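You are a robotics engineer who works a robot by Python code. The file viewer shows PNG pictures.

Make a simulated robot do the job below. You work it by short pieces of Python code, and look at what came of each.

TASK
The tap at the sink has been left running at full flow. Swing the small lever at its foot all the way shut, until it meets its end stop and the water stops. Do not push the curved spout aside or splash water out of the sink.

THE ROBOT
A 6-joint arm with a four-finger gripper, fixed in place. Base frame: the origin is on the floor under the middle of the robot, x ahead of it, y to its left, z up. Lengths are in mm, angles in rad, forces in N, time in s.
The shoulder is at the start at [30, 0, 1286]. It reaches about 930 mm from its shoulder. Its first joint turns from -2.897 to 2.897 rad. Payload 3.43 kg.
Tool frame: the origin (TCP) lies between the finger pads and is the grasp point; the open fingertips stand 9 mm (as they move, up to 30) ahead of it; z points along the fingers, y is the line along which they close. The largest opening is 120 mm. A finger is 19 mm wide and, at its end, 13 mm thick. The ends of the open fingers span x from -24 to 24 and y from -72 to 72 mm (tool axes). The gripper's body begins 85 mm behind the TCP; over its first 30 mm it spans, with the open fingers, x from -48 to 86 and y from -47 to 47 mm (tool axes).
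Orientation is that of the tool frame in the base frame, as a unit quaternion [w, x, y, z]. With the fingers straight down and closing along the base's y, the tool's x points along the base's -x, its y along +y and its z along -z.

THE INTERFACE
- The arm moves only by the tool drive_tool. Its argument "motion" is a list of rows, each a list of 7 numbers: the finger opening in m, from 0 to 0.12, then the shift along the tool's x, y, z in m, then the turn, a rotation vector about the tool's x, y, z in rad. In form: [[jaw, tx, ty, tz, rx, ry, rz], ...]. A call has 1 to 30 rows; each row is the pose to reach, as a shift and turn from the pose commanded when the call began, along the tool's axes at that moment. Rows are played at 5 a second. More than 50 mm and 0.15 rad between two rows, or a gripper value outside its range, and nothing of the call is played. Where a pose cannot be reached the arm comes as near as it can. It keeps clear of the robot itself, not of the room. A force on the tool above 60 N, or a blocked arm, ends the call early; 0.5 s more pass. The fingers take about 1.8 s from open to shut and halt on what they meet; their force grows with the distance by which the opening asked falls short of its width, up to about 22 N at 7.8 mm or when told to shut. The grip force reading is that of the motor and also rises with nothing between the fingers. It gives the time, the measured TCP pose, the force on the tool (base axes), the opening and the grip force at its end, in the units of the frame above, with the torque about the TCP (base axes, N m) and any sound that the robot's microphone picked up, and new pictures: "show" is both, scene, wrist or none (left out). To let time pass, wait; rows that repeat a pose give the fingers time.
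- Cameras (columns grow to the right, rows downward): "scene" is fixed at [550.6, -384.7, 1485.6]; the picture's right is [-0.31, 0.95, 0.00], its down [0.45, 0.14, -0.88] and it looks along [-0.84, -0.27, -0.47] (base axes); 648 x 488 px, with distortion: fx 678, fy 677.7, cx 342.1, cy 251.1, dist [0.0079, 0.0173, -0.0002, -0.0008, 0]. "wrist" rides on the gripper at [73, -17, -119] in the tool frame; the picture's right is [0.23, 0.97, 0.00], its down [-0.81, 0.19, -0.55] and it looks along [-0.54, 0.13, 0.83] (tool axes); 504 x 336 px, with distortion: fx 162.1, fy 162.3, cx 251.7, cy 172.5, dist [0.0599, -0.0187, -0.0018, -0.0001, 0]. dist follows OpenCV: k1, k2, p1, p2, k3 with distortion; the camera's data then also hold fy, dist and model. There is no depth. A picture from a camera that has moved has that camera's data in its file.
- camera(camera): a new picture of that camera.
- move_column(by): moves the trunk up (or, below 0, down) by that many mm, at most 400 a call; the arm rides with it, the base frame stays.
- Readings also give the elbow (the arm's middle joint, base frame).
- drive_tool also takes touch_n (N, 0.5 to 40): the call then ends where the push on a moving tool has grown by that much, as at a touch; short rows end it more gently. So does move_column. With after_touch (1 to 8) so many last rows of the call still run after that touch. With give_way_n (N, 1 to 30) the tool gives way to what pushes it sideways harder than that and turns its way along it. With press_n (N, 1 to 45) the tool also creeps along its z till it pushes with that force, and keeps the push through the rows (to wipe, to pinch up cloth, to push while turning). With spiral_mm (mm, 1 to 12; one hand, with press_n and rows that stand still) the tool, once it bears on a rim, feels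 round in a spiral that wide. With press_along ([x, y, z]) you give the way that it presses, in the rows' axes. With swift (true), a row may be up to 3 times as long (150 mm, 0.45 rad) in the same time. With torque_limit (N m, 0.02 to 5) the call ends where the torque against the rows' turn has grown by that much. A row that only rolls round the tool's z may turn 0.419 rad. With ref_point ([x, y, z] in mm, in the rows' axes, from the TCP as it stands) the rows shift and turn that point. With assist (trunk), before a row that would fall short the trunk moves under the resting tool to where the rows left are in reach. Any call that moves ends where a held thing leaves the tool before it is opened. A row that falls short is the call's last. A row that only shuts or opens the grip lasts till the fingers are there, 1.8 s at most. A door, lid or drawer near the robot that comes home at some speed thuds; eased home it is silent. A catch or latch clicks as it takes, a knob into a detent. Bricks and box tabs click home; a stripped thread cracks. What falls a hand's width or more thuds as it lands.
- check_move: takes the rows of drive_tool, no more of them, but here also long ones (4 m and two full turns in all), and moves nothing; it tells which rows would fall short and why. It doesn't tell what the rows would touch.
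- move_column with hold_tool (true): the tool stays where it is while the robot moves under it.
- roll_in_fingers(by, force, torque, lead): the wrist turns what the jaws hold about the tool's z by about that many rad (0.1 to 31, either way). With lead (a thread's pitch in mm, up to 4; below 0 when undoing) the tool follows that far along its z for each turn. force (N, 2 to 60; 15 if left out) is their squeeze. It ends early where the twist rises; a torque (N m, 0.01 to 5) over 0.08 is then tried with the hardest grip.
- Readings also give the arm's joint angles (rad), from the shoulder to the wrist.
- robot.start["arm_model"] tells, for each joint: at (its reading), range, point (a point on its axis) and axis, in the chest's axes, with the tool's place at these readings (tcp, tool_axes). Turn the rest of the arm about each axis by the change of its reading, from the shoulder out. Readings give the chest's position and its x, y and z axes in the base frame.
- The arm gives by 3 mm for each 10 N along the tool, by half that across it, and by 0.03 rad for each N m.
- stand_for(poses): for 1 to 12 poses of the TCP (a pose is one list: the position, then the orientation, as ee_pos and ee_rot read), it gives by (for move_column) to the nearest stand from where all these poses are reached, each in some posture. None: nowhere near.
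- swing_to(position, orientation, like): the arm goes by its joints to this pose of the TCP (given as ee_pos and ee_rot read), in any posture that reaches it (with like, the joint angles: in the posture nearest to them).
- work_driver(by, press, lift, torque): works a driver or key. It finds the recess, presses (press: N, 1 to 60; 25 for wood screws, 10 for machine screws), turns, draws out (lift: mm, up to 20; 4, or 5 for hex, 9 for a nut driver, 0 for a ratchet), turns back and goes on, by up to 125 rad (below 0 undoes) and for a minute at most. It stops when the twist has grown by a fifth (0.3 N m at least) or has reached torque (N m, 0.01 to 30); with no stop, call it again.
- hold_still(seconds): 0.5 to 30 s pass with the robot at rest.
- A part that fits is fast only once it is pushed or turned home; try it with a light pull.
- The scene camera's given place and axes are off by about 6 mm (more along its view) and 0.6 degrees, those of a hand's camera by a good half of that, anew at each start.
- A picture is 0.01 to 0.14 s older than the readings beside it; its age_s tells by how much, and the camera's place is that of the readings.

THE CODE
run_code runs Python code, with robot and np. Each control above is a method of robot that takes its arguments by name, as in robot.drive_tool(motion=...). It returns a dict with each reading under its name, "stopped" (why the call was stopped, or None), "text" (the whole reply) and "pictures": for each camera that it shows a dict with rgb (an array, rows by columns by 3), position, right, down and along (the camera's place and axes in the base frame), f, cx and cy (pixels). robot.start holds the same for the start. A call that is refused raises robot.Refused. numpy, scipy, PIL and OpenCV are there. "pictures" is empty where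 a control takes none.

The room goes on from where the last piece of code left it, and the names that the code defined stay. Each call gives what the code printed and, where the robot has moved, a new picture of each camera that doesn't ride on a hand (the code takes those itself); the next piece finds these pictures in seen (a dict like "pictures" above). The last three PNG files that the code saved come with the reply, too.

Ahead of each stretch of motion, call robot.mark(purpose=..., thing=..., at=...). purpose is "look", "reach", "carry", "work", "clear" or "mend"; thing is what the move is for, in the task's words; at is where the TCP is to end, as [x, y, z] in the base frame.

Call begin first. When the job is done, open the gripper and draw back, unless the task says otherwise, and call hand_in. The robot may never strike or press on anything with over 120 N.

Request:
begin()

```text
The code runs in /workdir/runs/start0.
time_s: 0.0
ee_pos: [-189.6, -362.1, 1225.0]
ee_rot: [0.0, 0.0, 1.0, 0.0]
wrist_force: [-0.3, 0.2, -0.5]
ft_torque: [0.01, -0.03, -0.04]
grip_width: 119.5
grasp_force: 0.1
joint angles: [2.115, 0.267, 0.0, 1.871, 0.0, 1.004, -2.114]
elbow: [-34.0, -107.9, 1621.0]
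trunk travel left (down, up): [-197.0, 243.0]
chest position: [0.7, 0.5, 1286.5]
chest axes: [[1.0, -0.0004, 0.0], [0.0004, 1.0, 0.0], [0.0, 0.0, 1.0]]
at 0 s; pictures: scene
```

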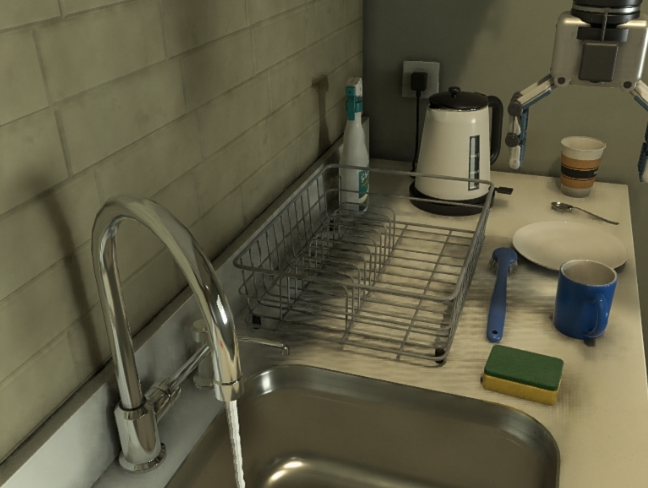

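```python
import cv2
from PIL import Image
print({k:v for k,v in robot.start.items() if k not in('pictures','text')})
s=robot.camera(camera='scene'); w=robot.camera(camera='wrist')
S=s['pictures']['scene']; W=w['pictures']['wrist']
for P in (S,W): print({k:v for k,v in P.items() if k!='rgb'})
Image.fromarray(S['rgb']).crop((60,170,330,488)).resize((1080,1272),Image.LANCZOS).save('s_crop.png')
Image.fromarray(W['rgb']).resize((1512,1008),Image.LANCZOS).save('w.png')
```

```text
{'stopped': None, 'time_s': 0.0, 'ee_pos': [-189.6, -362.1, 1225.0], 'ee_rot': [0.0, 0.0, 1.0, 0.0], 'wrist_force': [-0.3, 0.2, -0.5], 'ft_torque': [0.01, -0.03, -0.04], 'grip_width': 119.5, 'grasp_force': 0.1, 'joint angles': [2.115, 0.267, 0.0, 1.871, 0.0, 1.004, -2.114], 'elbow': [-34.0, -107.9, 1621.0], 'trunk travel left (down, up)': [-197.0, 243.0], 'chest position': [0.7, 0.5, 1286.5], 'chest axes': [[1.0, -0.0004, 0.0], [0.0004, 1.0, 0.0], [0.0, 0.0, 1.0]], 'arm_model': {'at': [2.11464, 0.26669, 0.0, 1.87169, 0.0, 1.00322, -2.11412], 'range': [[-2.86234, 2.86234], [-1.46608, 2.05949], [0.0, 0.0], [0.03491, 2.56563], [-2.86234, 2.86234], [-2.00713, 2.00713], [-3.00197, 3.00197]], 'point': [[30.0, 0.0, -163.8], [30.0, 0.0, 0.0], [15.5, -23.9, 102.3], [-36.7, -110.3, 331.3], [-92.5, -202.7, 306.4], [-189.4, -362.9, 187.1], [-189.4, -362.9, 117.1]], 'axis': [[0.0, 0.0, -1.0], [0.8558, -0.5174, 0.0], [0.0, 0.0, 0.0], [0.8558, -0.5174, 0.0], [-0.4362, -0.7216, -0.5376], [0.8558, -0.5173, 0.0], [-0.0001, 0.0, -1.0]], 'slides': [False, False, False, False, False, False, False], 'tcp': [-189.4, -362.9, -60.9], 'tool_axes': [[-1.0, 0.0003, 0.0001], [0.0003, 1.0, 0.0], [-0.0001, 0.0, -1.0]]}}
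{'position': array([ 550.6, -384.7, 1485.6]), 'right': array([-0.3075,  0.9515,  0.    ]), 'down': array([ 0.448 ,  0.1448, -0.8822]), 'along': array([-0.8395, -0.2713, -0.4709]), 'f': 678.0, 'cx': 342.1, 'cy': 251.1, 'fy': 677.7, 'dist': array([ 0.0079,  0.0173, -0.0002, -0.0008,  0.    ]), 'model': 'radial', 'age_s': 0.099}
{'position': array([-261.5, -381.3, 1344.8]), 'right': array([-0.2309,  0.973 ,  0.0019]), 'down': array([0.8114, 0.1914, 0.5523]), 'along': array([ 0.537 ,  0.1291, -0.8336]), 'f': 162.1, 'cx': 251.7, 'cy': 172.5, 'fy': 162.3, 'dist': array([ 0.0599, -0.0187, -0.0018, -0.0001,  0.    ]), 'model': 'radial', 'age_s': 0.086}
at 0 s; pictures: s_crop.png, w.png
```

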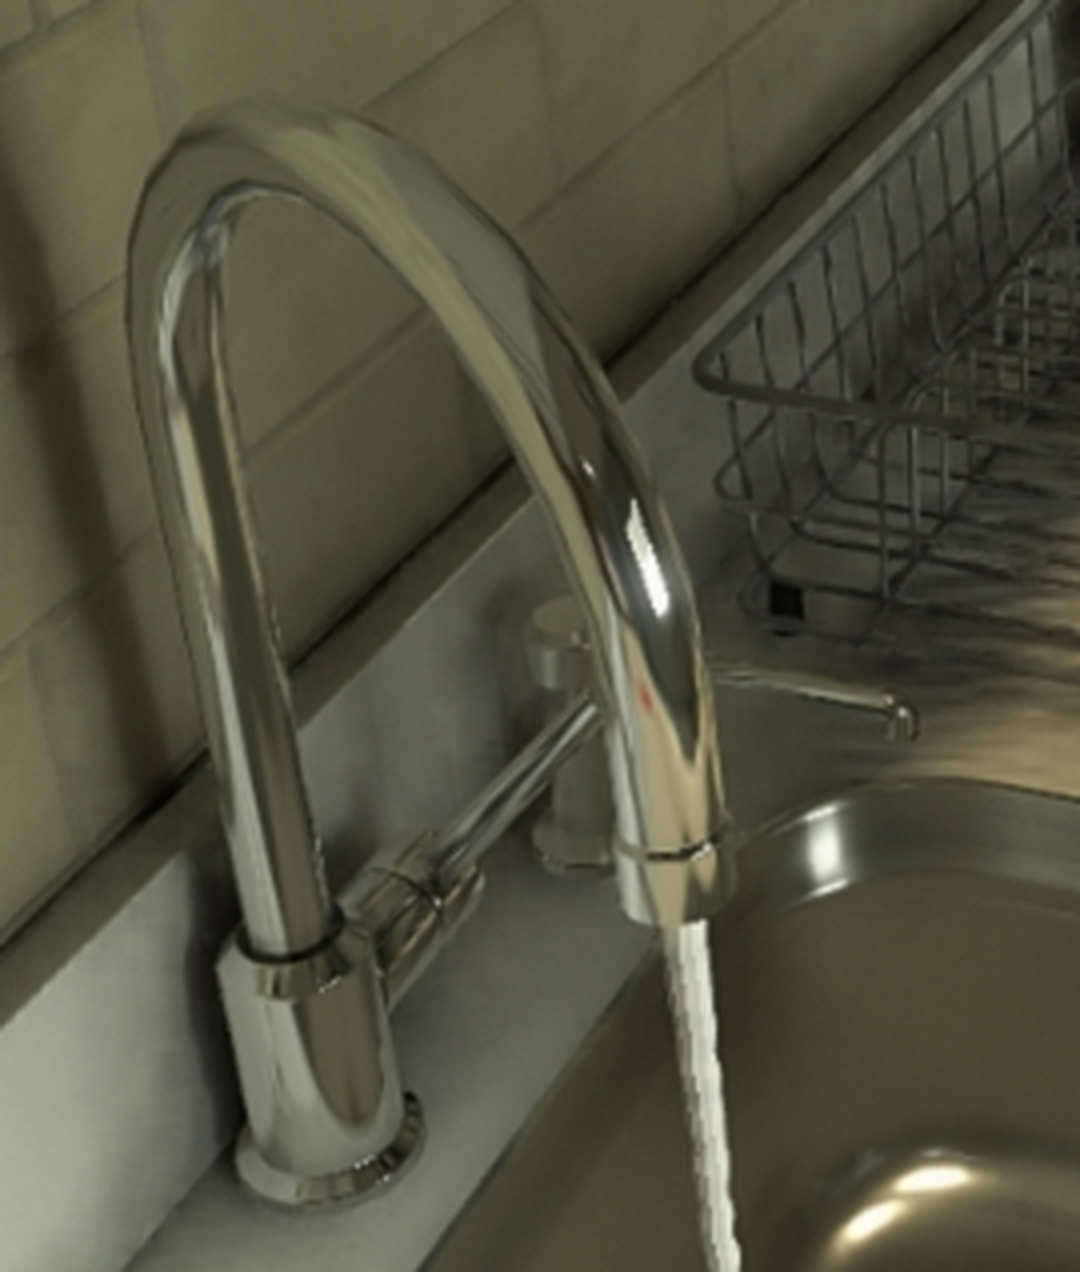

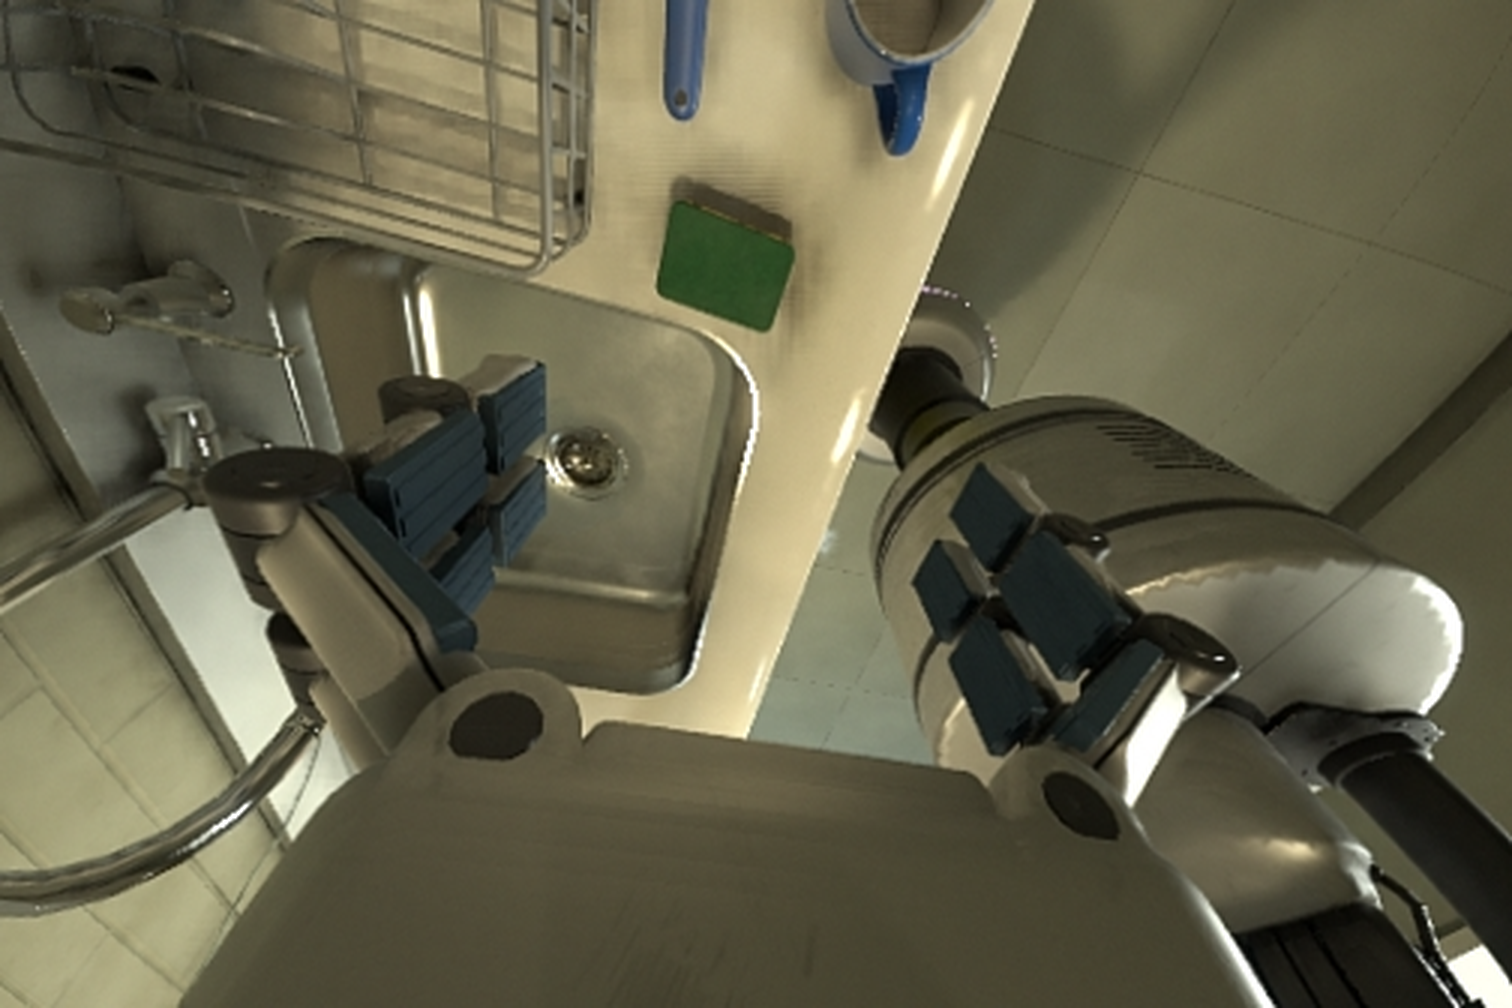

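```python
def K(P): return np.array([[P['f'],0,P['cx']],[0,P['fy'],P['cy']],[0,0,1.]])
def Rc(P): return np.array([P['right'],P['down'],P['along']])
def ray(P,uv):
    n=cv2.undistortPointsIter(np.array([[uv]],float),K(P),np.array(P['dist']),None,None,(3,100,1e-9))[0,0]
    d=Rc(P).T@np.array([n[0],n[1],1]); return np.array(P['position'],float),d/np.linalg.norm(d)
def proj(P,X):
    X=np.atleast_2d(np.array(X,float)); c=(X-P['position'])@Rc(P).T
    return cv2.projectPoints(c,np.zeros(3),np.zeros(3),K(P),np.array(P['dist']))[0][:,0]
def tri(*obs):
    A=np.zeros((3,3));b=np.zeros(3);rs=[ray(*o) for o in obs]
    for o,d in rs:
        M=np.eye(3)-np.outer(d,d);A+=M;b+=M@o
    X=np.linalg.solve(A,b)
    return X.round(1),[round(float(np.linalg.norm(np.cross(X-o,d))),1) for o,d in rs]
def onplane(P,uv,ax,v):
    o,d=ray(P,uv);return (o+d*(v-o[ax])/d[ax]).round(1)
sc=lambda x,y:(60+(x+.5)/4-.5,170+(y+.5)/4-.5)
wc=lambda x,y:((x+.5)/3-.5,(y+.5)/3-.5)
print('disp top',tri((S,sc(560,615)),(W,wc(85,310))))
print('disp nozzle',tri((S,sc(905,712)),(W,wc(288,352))))
print('brush hole',tri((S,(494.5,335)),(W,wc(682,97))))
print('spout end',tri((S,sc(675,895)),(W,wc(310,715))))
print('sponge',tri((S,(493,345)),(W,wc(673,200))),tri((S,(564,360)),(W,wc(797,247))))
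print('hub end',tri((S,sc(440,870)),(W,wc(180,410))))
print('col',tri((S,sc(290,935)),(W,wc(175,490))))
Image.fromarray(W['rgb']).crop((0,70,150,260)).resize((1050,1330),Image.LANCZOS).save('w.png')
Image.fromarray(S['rgb']).crop((105,310,255,480)).resize((1200,1360),Image.BICUBIC).save('s_crop.png')
```

```text
disp top (array([ -90.7, -788.3,  989.9]), [3.0, 3.0])
disp nozzle (array([ -89. , -670.5,  981.6]), [6.6, 6.6])
brush hole (array([-296.5, -431.6,  910.9]), [7.8, 7.8])
spout end (array([ 142. , -625.4, 1104.6]), [7.1, 7.1])
sponge (array([-241. , -428.4,  931.6]), [6.9, 6.9]) (array([-234.4, -335.3,  931. ]), [7.8, 7.8])
hub end (array([  -5.5, -788.9,  953.7]), [5.5, 5.5])
col (array([  57.6, -795.3,  977.5]), [4.6, 4.6])
at 0 s; pictures: w.png, s_crop.png
```

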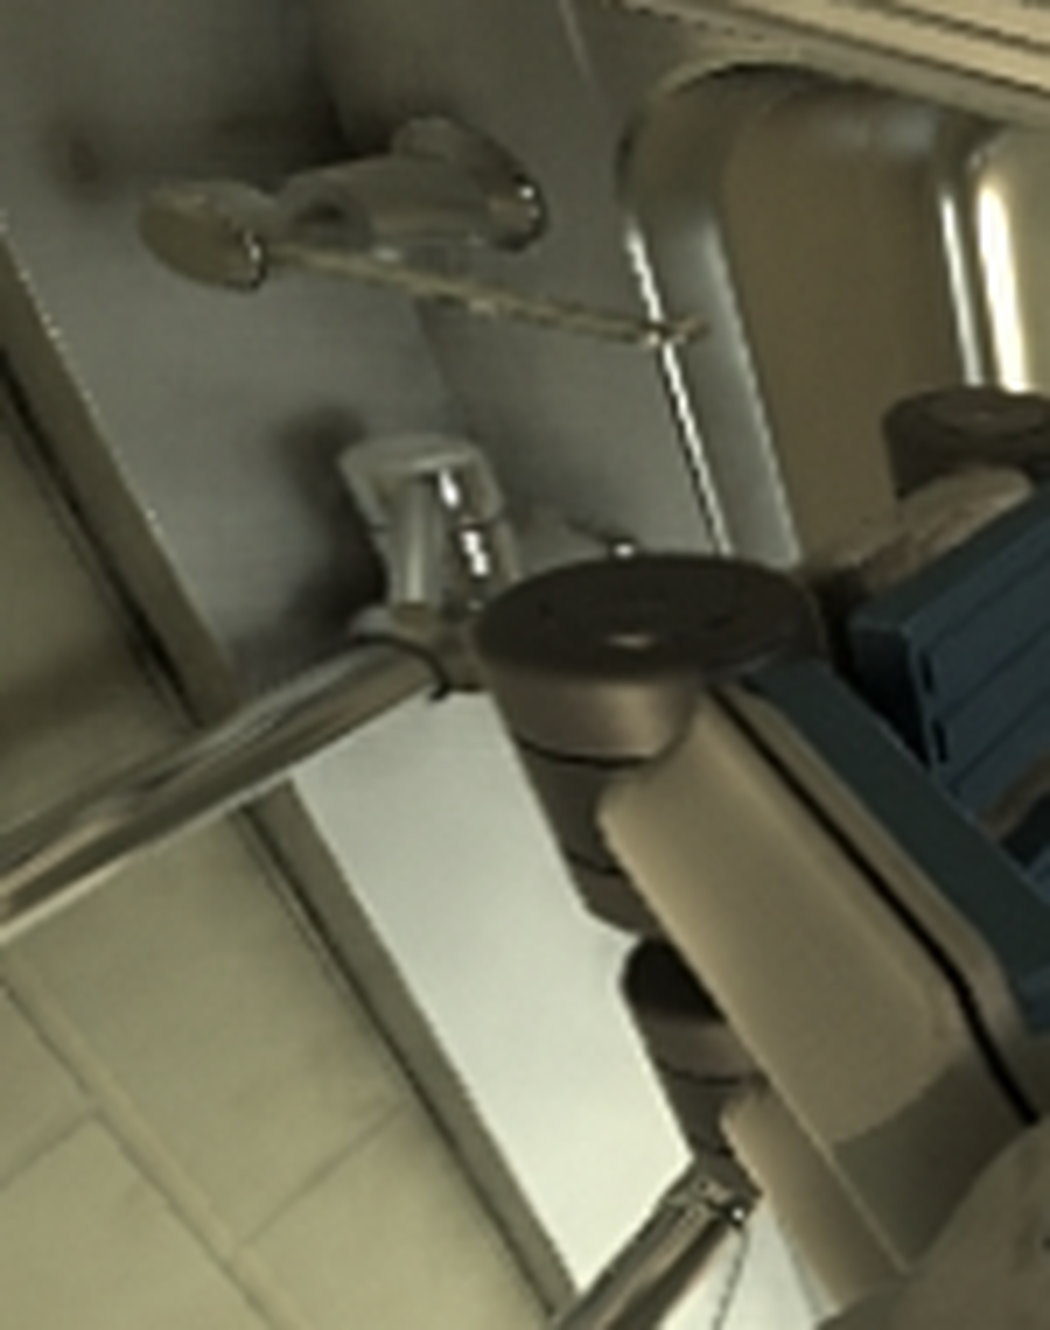

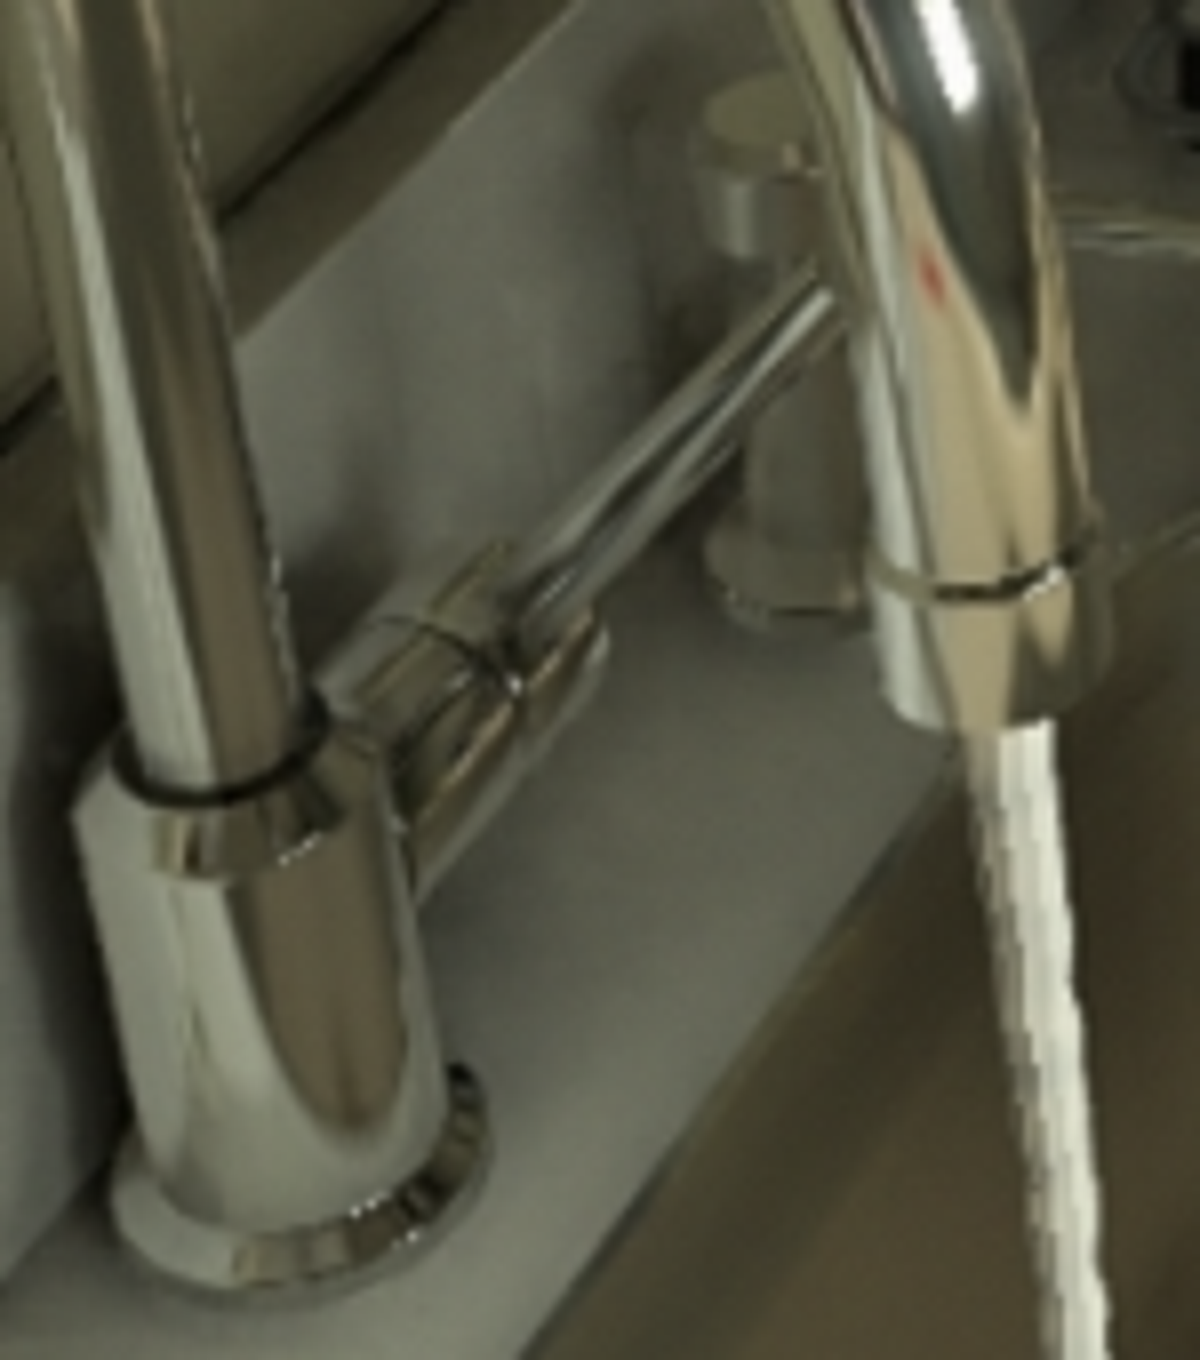

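```python
from scipy.spatial.transform import Rotation as Rot, Slerp
s8=lambda x,y:(105+(x+.5)/8-.5,310+(y+.5)/8-.5)
w7=lambda x,y:((x+.5)/7-.5,70+(y+.5)/7-.5)
print('root',tri((S,s8(535,615)),(W,w7(420,490))))
o,d1=ray(S,s8(535,615));_,d2=ray(S,s8(835,290));n=np.cross(d1,d2)
for p in [(420,490),(415,612)]:
    ow,dw=ray(W,w7(*p));print(ow+dw*((o-ow)@n)/(dw@n))
for x in (0,5,10): print(x,onplane(S,s8(535,615),0,x),onplane(S,s8(835,290),0,x),onplane(W,w7(415,612),0,x),onplane(W,w7(420,490),0,x))
print('base',onplane(S,s8(300,1170),2,905),'upstand',onplane(S,s8(0,1285),2,903))
def q2R(q): return Rot.from_quat([q[1],q[2],q[3],q[0]])
def R2q(R): q=R.as_quat(); return [q[3],q[0],q[1],q[2]]
def oriA(a):
    a=np.radians(a);z=np.array([0,-np.cos(a),-np.sin(a)]);x=np.array([-1.,0,0]);return Rot.from_matrix(np.c_[x,np.cross(z,x),z])
cmdP=np.array(robot.start['ee_pos']);cmdR=q2R(robot.start['ee_rot'])
def rows(poses):
    return [[float(j)]+list(map(float,cmdR.inv().apply(np.array(p)-cmdP)/1000))+list(map(float,(cmdR.inv()*R).as_rotvec())) for j,p,R in poses]
R1=oriA(22);P1=np.array([-10,-630,1030.])
N=16;sl=Slerp([0,1],Rot.concatenate([cmdR,R1]))
c1=np.array([-110,-430,1200.]);c2=np.array([-10,-530,1075.])
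path=[]
for i in range(1,N+1):
    t=i/N;t=t*t*(3-2*t)
    p=(1-t)**3*cmdP+3*(1-t)**2*t*c1+3*(1-t)*t*t*c2+t**3*P1
    path.append((max(0,0.12*(1-i/11)),p,sl(t)))
print(robot.check_move(motion=rows(path))['text'])
print(robot.check_move(motion=rows(path+[(0,[-10,-700,1005],R1),(0,[-10,-770,1040],R1)]))['text'])
```

```text
root (array([  -1.2, -783.6,  960.4]), [6.5, 6.5])
[ -47.26864262 -717.3482069  1031.08459934]
[ -43.48345318 -679.19446774 1079.48880322]
0 [   0.  -778.7  956.3] [   0.  -721.1 1029.1] [   0.  -738.6 1026.6] [   0.  -791.5  961.9]
5 [   5.  -775.2  961.1] [   5.  -718.  1033.3] [   5.  -745.4 1020.5] [   5.  -799.3  954.5]
10 [  10.  -771.6  965.9] [  10.  -715.  1037.4] [  10.  -752.3 1014.4] [  10.  -807.2  947.2]
base [  66.8 -784.7  905. ] upstand [  97.2 -814.2  903. ]
would fall short: row 8, 9, 10, 11, 12, 13, 14, 15, 16 (row 8: joint 6 at its end (1 is at the shoulder); short by 14.0 mm and 0.052 rad; another posture of the arm reaches the last pose; with assist the robot looks for a place from which the rows are in reach)
would fall short: row 8, 9, 10, 11, 12, 13, 14, 15, 16, 17, 18 (row 8: joint 6 at its end (1 is at the shoulder); short by 14.0 mm and 0.052 rad; another posture of the arm reaches the last pose; with assist the robot looks for a place from which the rows are in reach)
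at 0 s; pictures: scene
```

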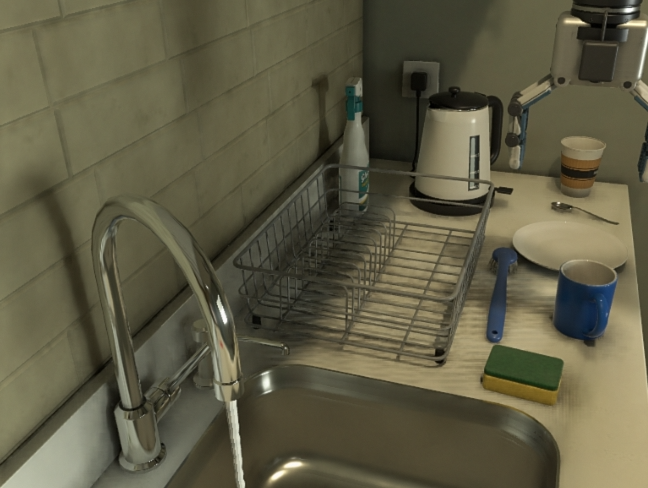

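```python
from scipy.optimize import least_squares
AM=robot.start['arm_model'];chest=np.array(robot.start['chest position'])
def fk(q,allp=False):
    R=Rot.identity();t=np.zeros(3);pts=[]
    for i in range(7):
        p=np.array(AM['point'][i]);pts.append(R.apply(p)+t+chest)
        Ri=Rot.from_rotvec(np.array(AM['axis'][i])*(q[i]-AM['at'][i]))
        t=t+R.apply(p-Ri.apply(p));R=R*Ri
    out=(R.apply(AM['tcp'])+t+chest,R*Rot.from_matrix(np.array(AM['tool_axes']).T))
    return out+(np.array(pts),) if allp else out
def ik(P,R,q0):
    ix=[0,1,3,4,5,6]
    def f(v):
        q=np.zeros(7);q[ix]=v;p,r=fk(q);return np.r_[p-P,300*(r*R.inv()).as_rotvec(),.5*(v-np.array(q0)[ix])]
    q=np.zeros(7);q[ix]=least_squares(f,np.array(q0)[ix]).x;return q
def oriP(p,a,roll):
    yaw=np.arctan2(p[0]-30.7,-(p[1]-0.5))
    return Rot.from_rotvec([0,0,yaw])*oriA(a)*Rot.from_rotvec([0,0,roll])
roll0=(oriP(cmdP,90,0).inv()*cmdR).as_rotvec();print(roll0)
P1=np.array([-12,-630,1025.])
c1=np.array([-120,-450,1190.]);c2=np.array([-20,-560,1070.])
N=18;path=[];q=robot.start['joint angles']
for i in range(1,N+1):
    t=i/N;t=t*t*(3-2*t)
    p=(1-t)**3*cmdP+3*(1-t)**2*t*c1+3*(1-t)*t*t*c2+t**3*P1
    R=oriP(p,90+(22-90)*t,roll0[2]*(1-t))
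    path.append((max(0,0.12*(1-i/12)),p,R));q=ik(p,R,q);print(p.round(),q.round(2),fk(q,True)[2][5].round())
print(robot.check_move(motion=rows(path))['text'])
R1=path[-1][2]
print(robot.check_move(motion=rows(path+[(0,[-10,-700,1005],R1),(0,[-10,-770,1040],R1)]))['text'])
```

```text
[-5.97037732e-17 -1.67151202e-17 -5.45957258e-01]
[-188. -364. 1224.] [ 2.11  0.27  0.    1.88  0.    0.99 -2.11] [-186. -362. 1472.]
[-182. -371. 1221.] [ 2.09  0.26  0.    1.9   0.    0.94 -2.1 ] [-177. -362. 1469.]
[-174. -382. 1216.] [ 2.06  0.25  0.    1.93  0.    0.87 -2.08] [-163. -363. 1463.]
[-162. -396. 1208.] [ 2.02  0.24  0.    1.97  0.    0.77 -2.05] [-146. -363. 1453.]
[-148. -414. 1197.] [ 1.98  0.25  0.    2.02  0.    0.65 -2.01] [-126. -363. 1439.]
[-131. -434. 1183.] [ 1.93  0.26  0.    2.07  0.    0.5  -1.98] [-105. -363. 1420.]
[-114. -456. 1167.] [ 1.88  0.29  0.    2.12  0.    0.33 -1.93] [ -85. -364. 1396.]
[ -96. -479. 1148.] [ 1.83  0.34  0.    2.16  0.    0.14 -1.89] [ -66. -365. 1367.]
[ -78. -503. 1129.] [ 1.78  0.41  0.    2.19 -0.   -0.05 -1.84] [ -49. -367. 1334.]
[ -61. -526. 1109.] [ 1.74  0.5   0.    2.2  -0.   -0.25 -1.8 ] [ -34. -370. 1300.]
[ -47. -548. 1090.] [ 1.71  0.6   0.    2.19 -0.   -0.43 -1.75] [ -22. -374. 1265.]
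[ -35. -569. 1072.] [ 1.69  0.7   0.    2.16 -0.   -0.6  -1.71] [ -13. -379. 1231.]
[ -26. -587. 1057.] [ 1.67  0.79  0.    2.13 -0.   -0.74 -1.67] [  -6. -384. 1199.]
[ -19. -602. 1045.] [ 1.65  0.87  0.    2.09 -0.   -0.85 -1.64] [  -2. -389. 1171.]
[ -15. -614. 1036.] [ 1.65  0.94  0.    2.04 -0.   -0.94 -1.61] [ 1.000e+00 -3.940e+02  1.149e+03]
[ -13. -623. 1030.] [ 1.64  0.99  0.    2.01 -0.   -1.   -1.59] [   3. -397. 1132.]
[ -12. -628. 1026.] [ 1.64  1.02  0.    1.99 -0.   -1.04 -1.58] [   3. -400. 1122.]
[ -12. -630. 1025.] [ 1.64  1.03  0.    1.98 -0.   -1.05 -1.57] [   4. -401. 1118.]
every row is in reach
every row is in reach
at 0 s; pictures: scene
```

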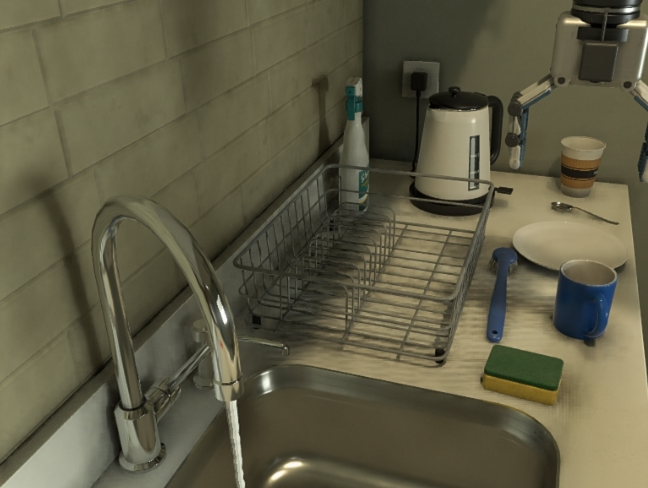

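```python
robot.mark(purpose='reach',thing='the small lever of the tap',at=[float(v) for v in P1])
r=robot.drive_tool(motion=rows(path),show='both');print(r['text'])
cmdP=np.array(path[-1][1]);cmdR=path[-1][2]
W2=r['pictures']['wrist'];S2=r['pictures']['scene']
W2=robot.camera(camera='wrist')['pictures']['wrist']
Image.fromarray(W2['rgb']).resize((1512,1008),Image.LANCZOS).save('w.png')
```

```text
time_s: 4.2
ee_pos: [-10.9, -630.9, 1023.8]
ee_rot: [-0.02, 0.027, 0.83, -0.557]
wrist_force: [0.6, 0.0, 0.3]
ft_torque: [0.02, 0.01, 0.0]
grip_width: 0.1
grasp_force: 18.5
joint angles: [1.632, 1.03, 0.0, 1.977, 0.007, -1.047, -1.574]
elbow: [5.6, -321.1, 1436.8]
joints allow a turn about the tool's z of: [4.538, -1.396]
trunk travel left (down, up): [-197.0, 243.0]
chest position: [0.7, 0.4, 1286.5]
chest axes: [[1.0, 0.0, 0.0], [0.0, 1.0, 0.0001], [0.0, -0.0001, 1.0]]
at 4 s; pictures: scene, w.png
```

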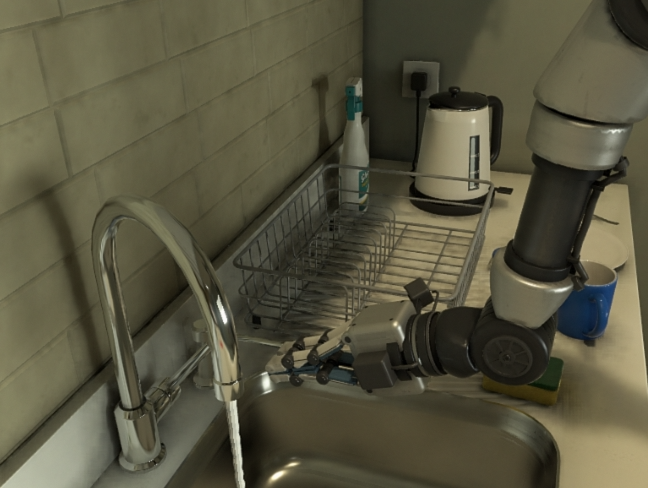

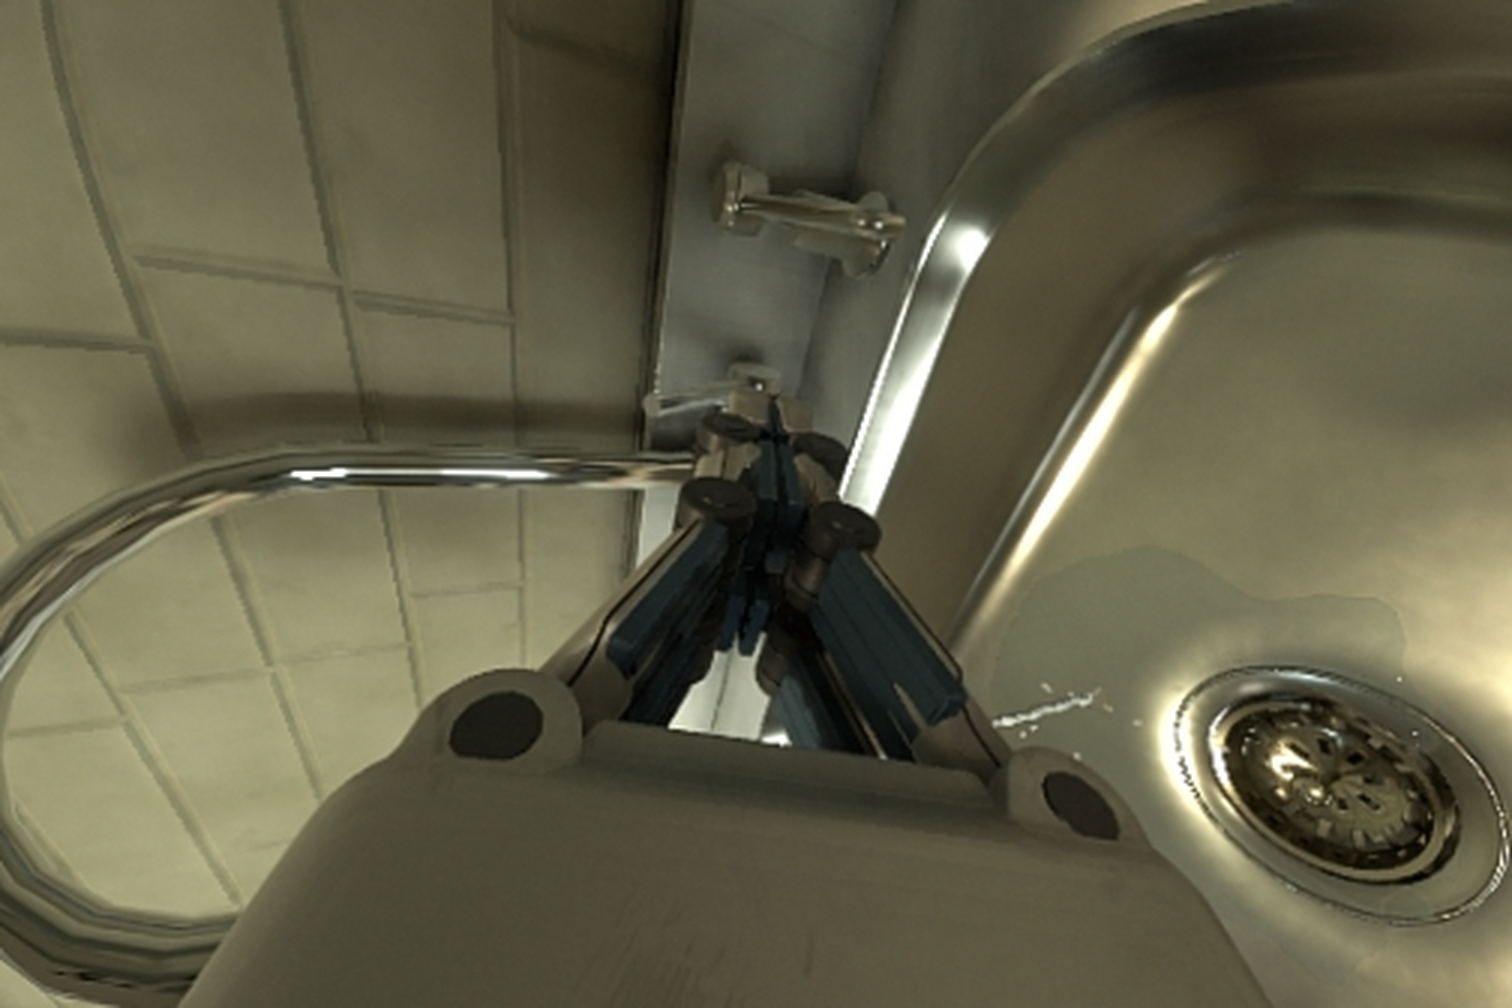

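```python
def avg(cam,n=6):
    Ps=[robot.camera(camera=cam)['pictures'][cam] for _ in range(n)]
    P=dict(Ps[-1]);P['rgb']=np.mean([p['rgb'] for p in Ps],0).astype(np.uint8);return P
W2=avg('wrist',2);S2=avg('scene',2)
def crop(P,box,k,name,pts=None,g=0.8):
    a=(255*(P['rgb']/255.)**g).astype(np.uint8)
    im=np.array(Image.fromarray(a).crop(box).resize(((box[2]-box[0])*k,(box[3]-box[1])*k),Image.BICUBIC))
    if pts is not None:
        for u,v in proj(P,pts): cv2.circle(im,(int((u+.5-box[0])*k),int((v+.5-box[1])*k)),3,(255,0,0),-1)
    Image.fromarray(im).save(name)
Pn=np.array(r['ee_pos']);Rn=q2R(r['ee_rot'])
tips=[Pn+Rn.apply([x,y,z]) for x in(-24,24) for y in(-13,0,13) for z in (0,30)]
crop(W2,(200,100,290,170),14,'w.png',tips)
crop(S2,(250,310,370,410),10,'s_crop.png',tips)
print('tip',tri((W,w7(415,612)),(W2,wc(651,405))))
print('root',tri((W,w7(420,490)),(W2,wc(738,388))))
print('disp top',tri((W,wc(85,310)),(W2,wc(722,195))))
print('nozzle',tri((W,wc(288,352)),(W2,wc(880,224))))
```

```text
tip (array([  -3. , -734. , 1030.9]), [0.5, 0.5])
root (array([ 6.000e-01, -7.895e+02,  9.651e+02]), [2.3, 2.3])
disp top (array([ -88.3, -794.6,  990. ]), [1.7, 1.7])
nozzle (array([ -85.7, -683.1,  975.9]), [0.6, 0.6])
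at 4 s; pictures: w.png, s_crop.png
```

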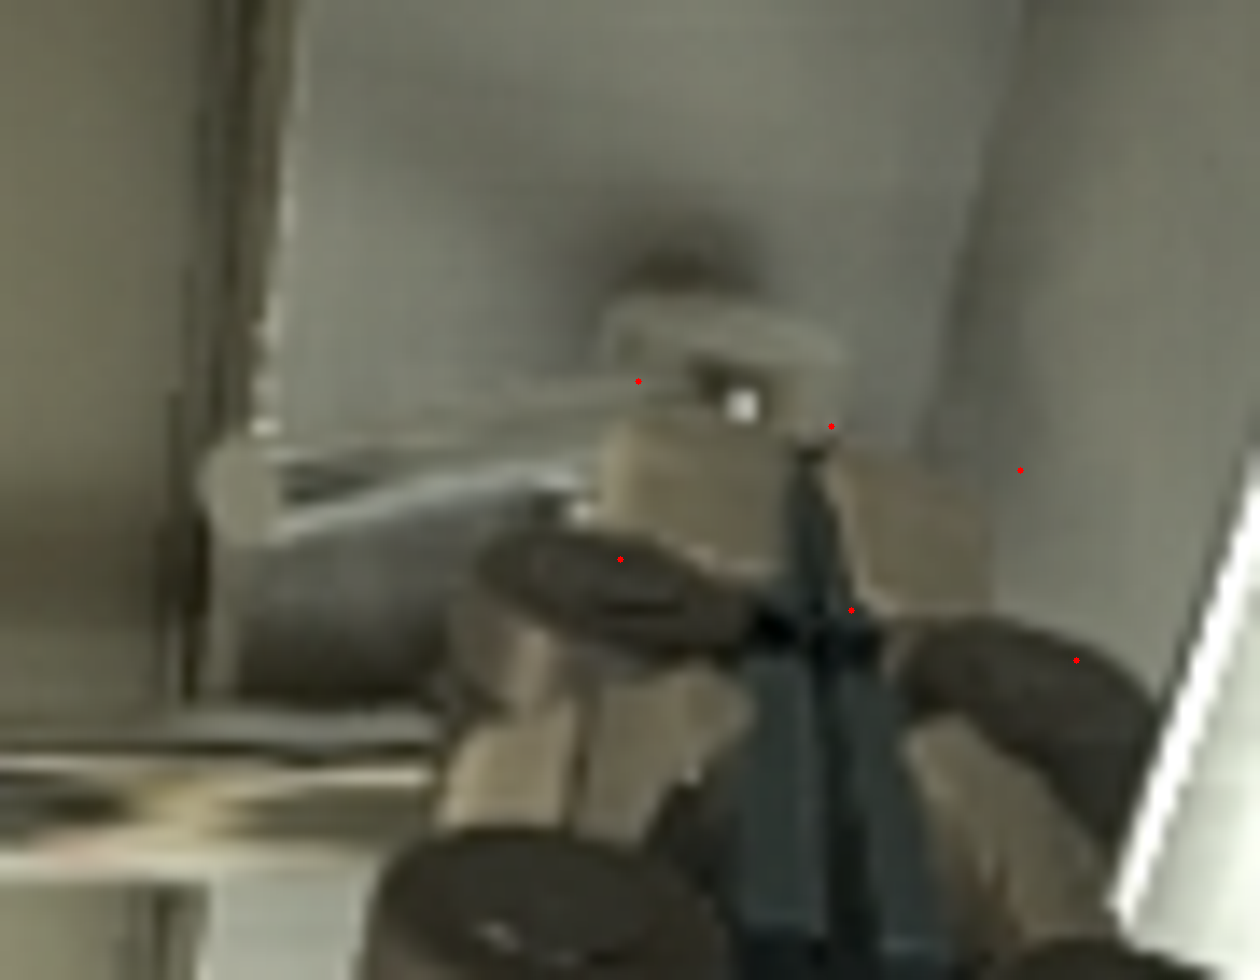

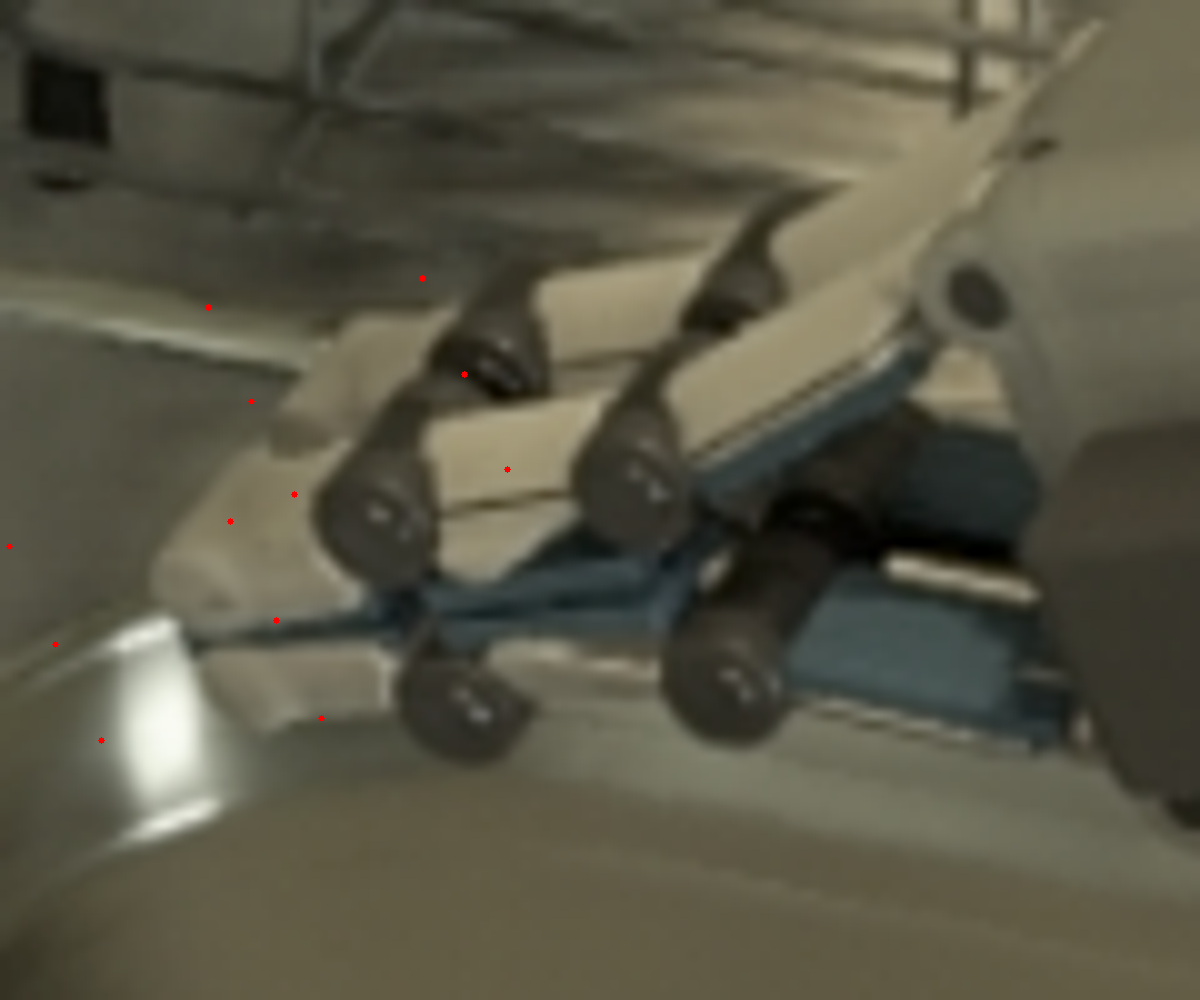

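```python
w14=lambda x,y:(200+(x+.5)/14-.5,100+(y+.5)/14-.5)
s10=lambda x,y:(250+(x+.5)/10-.5,310+(y+.5)/10-.5)
P0=np.array(robot.start['ee_pos']);R0=q2R(robot.start['ee_rot'])
def adjS(P,v):
    Q=dict(P);Rr=Rot.from_rotvec(v[3:6]);Q['position']=P['position']+v[:3]
    for k in('right','down','along'):Q[k]=Rr.apply(P[k])
    return Q
def adjW(P,v,R): return adjS(P,np.r_[R.apply(v[:3]),R.apply(v[3:6])])
LM={'dtop':([-88,-794,990],sc(562,615),wc(85,310),wc(722,195)),
'noz':([-86,-683,976],sc(903,712),wc(288,352),wc(880,224)),
'brush':([-296,-431,910],(494.5,335),wc(682,97),None),
'spout':([142,-625,1104],sc(675,895),wc(310,715),None),
'sp1':([-241,-428,931],(493,345),wc(673,200),None),
'sp2':([-234,-335,931],(564,360),wc(797,247),None),
'tip':([-3,-734,1031],None,w7(415,612),w14(238,492)),
'drain':([60,-560,730],None,wc(586,463),wc(1325,793)),
'root':([0,-785,962],s8(535,615),w7(420,490),w14(665,420)),
}
names=list(LM)
def res(v,show=False):
    Sa=adjS(S,v[:6]);Wa=adjW(W,v[6:12],R0);Wb=adjW(W2,v[6:12],Rn)
    out={'pr':np.r_[v[:3]/5,v[3:6]/.008,v[6:9]/2.5,v[9:12]/.005]}
    zt=v[12];h=v[13:16];k1=v[16:19];k2=v[19:22];X=v[22:].reshape(-1,3)
    for n_,x in zip(names,X):
        out[n_]=np.concatenate([(proj(C,x)[0]-uv)/sg for C,uv,sg in zip((Sa,Wa,Wb),LM[n_][1:],(1.2,.8,.8 if n_!='drain' else 2)) if uv is not None])
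    T0=lambda p:P0+R0.apply(p);T1=lambda p:Pn+Rn.apply(p)
    o=[]
    for p,uv in [((23,-60,9),(545,365)),((5.5,-60,9),(546,430)),((-5.5,-60,9),(544,461)),((-23,-60,9),(546,514)),((23,60,9),(982,463)),((5.5,60,9),(950,514)),((-5.5,60,9),(936,540)),((-23,60,9),(911,582))]:
        o.append((proj(Wa,T0(p))[0]-wc(*uv))/1.5)
    out['open']=np.concatenate(o)
    m=lambda p,a,b:np.array([a*p[0],b*p[1],p[2]])
    out['h']=np.r_[proj(Wa,T0(m(h,1,-1)))[0]-wc(497,726),proj(Wa,T0(m(h,1,1)))[0]-wc(1080,806),proj(Sa,T1(m(h,-1,-1)))[0]-s10(978,297),proj(Sa,T0(m(h,-1,-1)))[0]-(561,81),proj(Sa,T0(m(h,-1,1)))[0]-(627,85)]
    out['k1']=np.r_[proj(Wb,T1(m(k1,1,-1)))[0]-w14(615,590),proj(Wb,T1(m(k1,1,1)))[0]-w14(1035,690),proj(Sa,T1(m(k1,-1,-1)))[0]-s10(378,522),proj(Sa,T1(m(k1,-1,1)))[0]-s10(465,705)]
    out['k2']=np.r_[proj(Wb,T1(m(k2,1,-1)))[0]-wc(718,497),proj(Wb,T1(m(k2,1,1)))[0]-wc(845,525),proj(Sa,T1(m(k2,-1,-1)))[0]-s10(637,485),proj(Sa,T1(m(k2,-1,1)))[0]-s10(728,685)]
    out['ft']=np.r_[proj(Wb,T1([23,0,zt]))[0]-w14(805,445),proj(Sa,T1([-23,0,zt]))[0]-s10(185,642)]/1.5
    a,b=proj(Sa,[X[names.index('root')],X[names.index('tip')]]);d=(b-a)/np.linalg.norm(b-a);e=np.array(s8(835,290))-a
    out['line']=np.array([d[0]*e[1]-d[1]*e[0]])
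    if show:
        for k in out:print(k,out[k].round(1))
    return np.concatenate(list(out.values()))
v0=np.r_[np.zeros(12),25,[25,40,-90],[24,12,0],[24,14,-35],np.concatenate([LM[n_][0] for n_ in names])].astype(float)
sol=least_squares(res,v0,x_scale='jac',loss='soft_l1');v=sol.x;res(v,True)
sd=np.sqrt(np.diag(np.linalg.inv(sol.jac.T@sol.jac)))
print(v[:22].round(3))
for i,n_ in enumerate(names):print(n_,v[22+3*i:25+3*i].round(1),sd[22+3*i:25+3*i].round(1))
V=v.copy();Sa=adjS(S,V[:6])
```

```text
pr [ 0.5 -0.8  0.4 -1.2 -0.6  0.5 -0.3  0.9  1.1  0.3 -0.4 -0.4]
dtop [ 1.   0.8 -3.2  0.5  0.4  0. ]
noz [-0.2  0.1  0.3  0.1 -0.1 -0.1]
brush [-0.5 -0.1  0.5  0.1]
spout [-0.6 -0.5  1.6 -0.1]
sp1 [ 0.  0. -0. -0.]
sp2 [-0.5 -0.   0.6  0.1]
tip [-0.7 -0.4 -0.1  0.3]
drain [ 0.   0.1  0.  -0.1]
root [-0.2 -0.7 -0.2  0.5  1.2  0.2]
open [ 0.3 -0.2  0.2 -0.6  0.7  0.3  0.2 -0.4 -0.8 -0.   0.1 -0.2 -0.2  0.3
  0.3 -0. ]
h [ 0.1 -0.2  0.1  0.1  0.1 -0.7  0.5 -0.2  0.1 -0.1]
k1 [-0.8  0.2 -0.1 -0.1  0.2  0.8 -0.3 -0.1]
k2 [-0.5  0.4  0.1 -0.2  0.1  1.  -0.4  0. ]
ft [-0.2  0.  -0.  -0.3]
line [-0.6]
[ 2.5980e+00 -3.9790e+00  1.7770e+00 -9.0000e-03 -4.0000e-03  4.0000e-03
 -7.6000e-01  2.3120e+00  2.8670e+00  2.0000e-03 -2.0000e-03 -2.0000e-03
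  2.7722e+01  2.4207e+01  3.0876e+01 -8.8579e+01  2.4305e+01  1.1513e+01
 -5.1530e+00  2.4739e+01  1.2223e+01 -3.9041e+01]
dtop [ -85.9 -796.1  988.1] [1.2 3.2 1.7]
noz [ -84.8 -678.5  977. ] [0.9 1.9 1.5]
brush [-295.6 -437.6  905.2] [2.  1.8 3.4]
spout [ 148.4 -629.4 1103.3] [2.  1.9 1.7]
sp1 [-239.5 -433.9  926.7] [1.9 1.6 2.9]
sp2 [-233.  -340.2  927. ] [2.  1.8 2.9]
tip [  -2.4 -731.8 1029.3] [1.7 2.8 1.5]
drain [ 102.9 -537.7  725.5] [ 8.9  2.7 17.2]
root [   4.4 -791.4  958.7] [1.3 2.2 2.1]
at 4 s; pictures: none, as the robot has not moved
```

```python
Wa=adjW(W,V[6:12],R0);Wb=adjW(W2,V[6:12],Rn);Sb=adjS(S2,V[:6])
for z in (900,903,906): print('base',onplane(Sa,s8(301,1170),2,z))
print('upstand foot',onplane(Sa,s8(0,1285),2,900),onplane(Wb,wc(803,380),2,900),onplane(Wb,wc(880,70),2,900))
for y in(-795,-800,-805):
    print(y,'ring',onplane(Sa,s8(220,735),1,y),'col',onplane(Wb,wc(670,472),1,y),onplane(Wb,wc(400,467),1,y),onplane(Wa,w7(395,665),1,y),'hub end',onplane(Wb,w14(725,345),1,y),onplane(Wa,w7(412,455),1,y))
tip=np.array([-2.4,-731.8,1029.3]);H=np.array([4.,-801,946.])
u=(tip-H)/np.linalg.norm(tip-H);print(u,np.linalg.norm(tip-H))
pts=[H+u*s for s in np.linspace(0,108,10)]
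for x in(-6,18): pts+=[[x,H[1]+17*np.cos(a),H[2]+17*np.sin(a)] for a in np.linspace(0,6.28,20)]
crop(Sa,(105,310,255,480),7,'s_crop.png',pts);crop(Wb,(200,100,290,170),12,'w.png',pts);crop(Wa,(30,110,110,180),12,'w1.png',pts)
```

```text
base [  66.4 -801.7  900. ]
base [  68.8 -799.6  903. ]
base [  71.3 -797.5  906. ]
upstand foot [  98.7 -830.5  900. ] [   4.  -826.4  900. ] [-158.4 -830.3  900. ]
-795 ring [  73.1 -795.   989.6] col [  61.6 -795.   996.6] [  61.9 -795.  1132.7] [  59.5 -795.   985.7] hub end [  -4.9 -795.   952.8] [  -6.3 -795.   952.7]
-800 ring [  67.2 -800.   983.4] col [  64.1 -800.   995.1] [  64.4 -800.  1133.7] [  63.4 -800.   981.4] hub end [  -3.6 -800.   950.4] [  -3.2 -800.   948. ]
-805 ring [  61.3 -805.   977.3] col [  66.7 -805.   993.5] [  67.  -805.  1134.6] [  67.2 -805.   977.1] hub end [  -2.3 -805.   948. ] [-1.000e-01 -8.050e+02  9.433e+02]
[-0.0589956   0.6378899   0.76786457] 108.48267142728372
at 4 s; pictures: s_crop.png, w.png, w1.png
```

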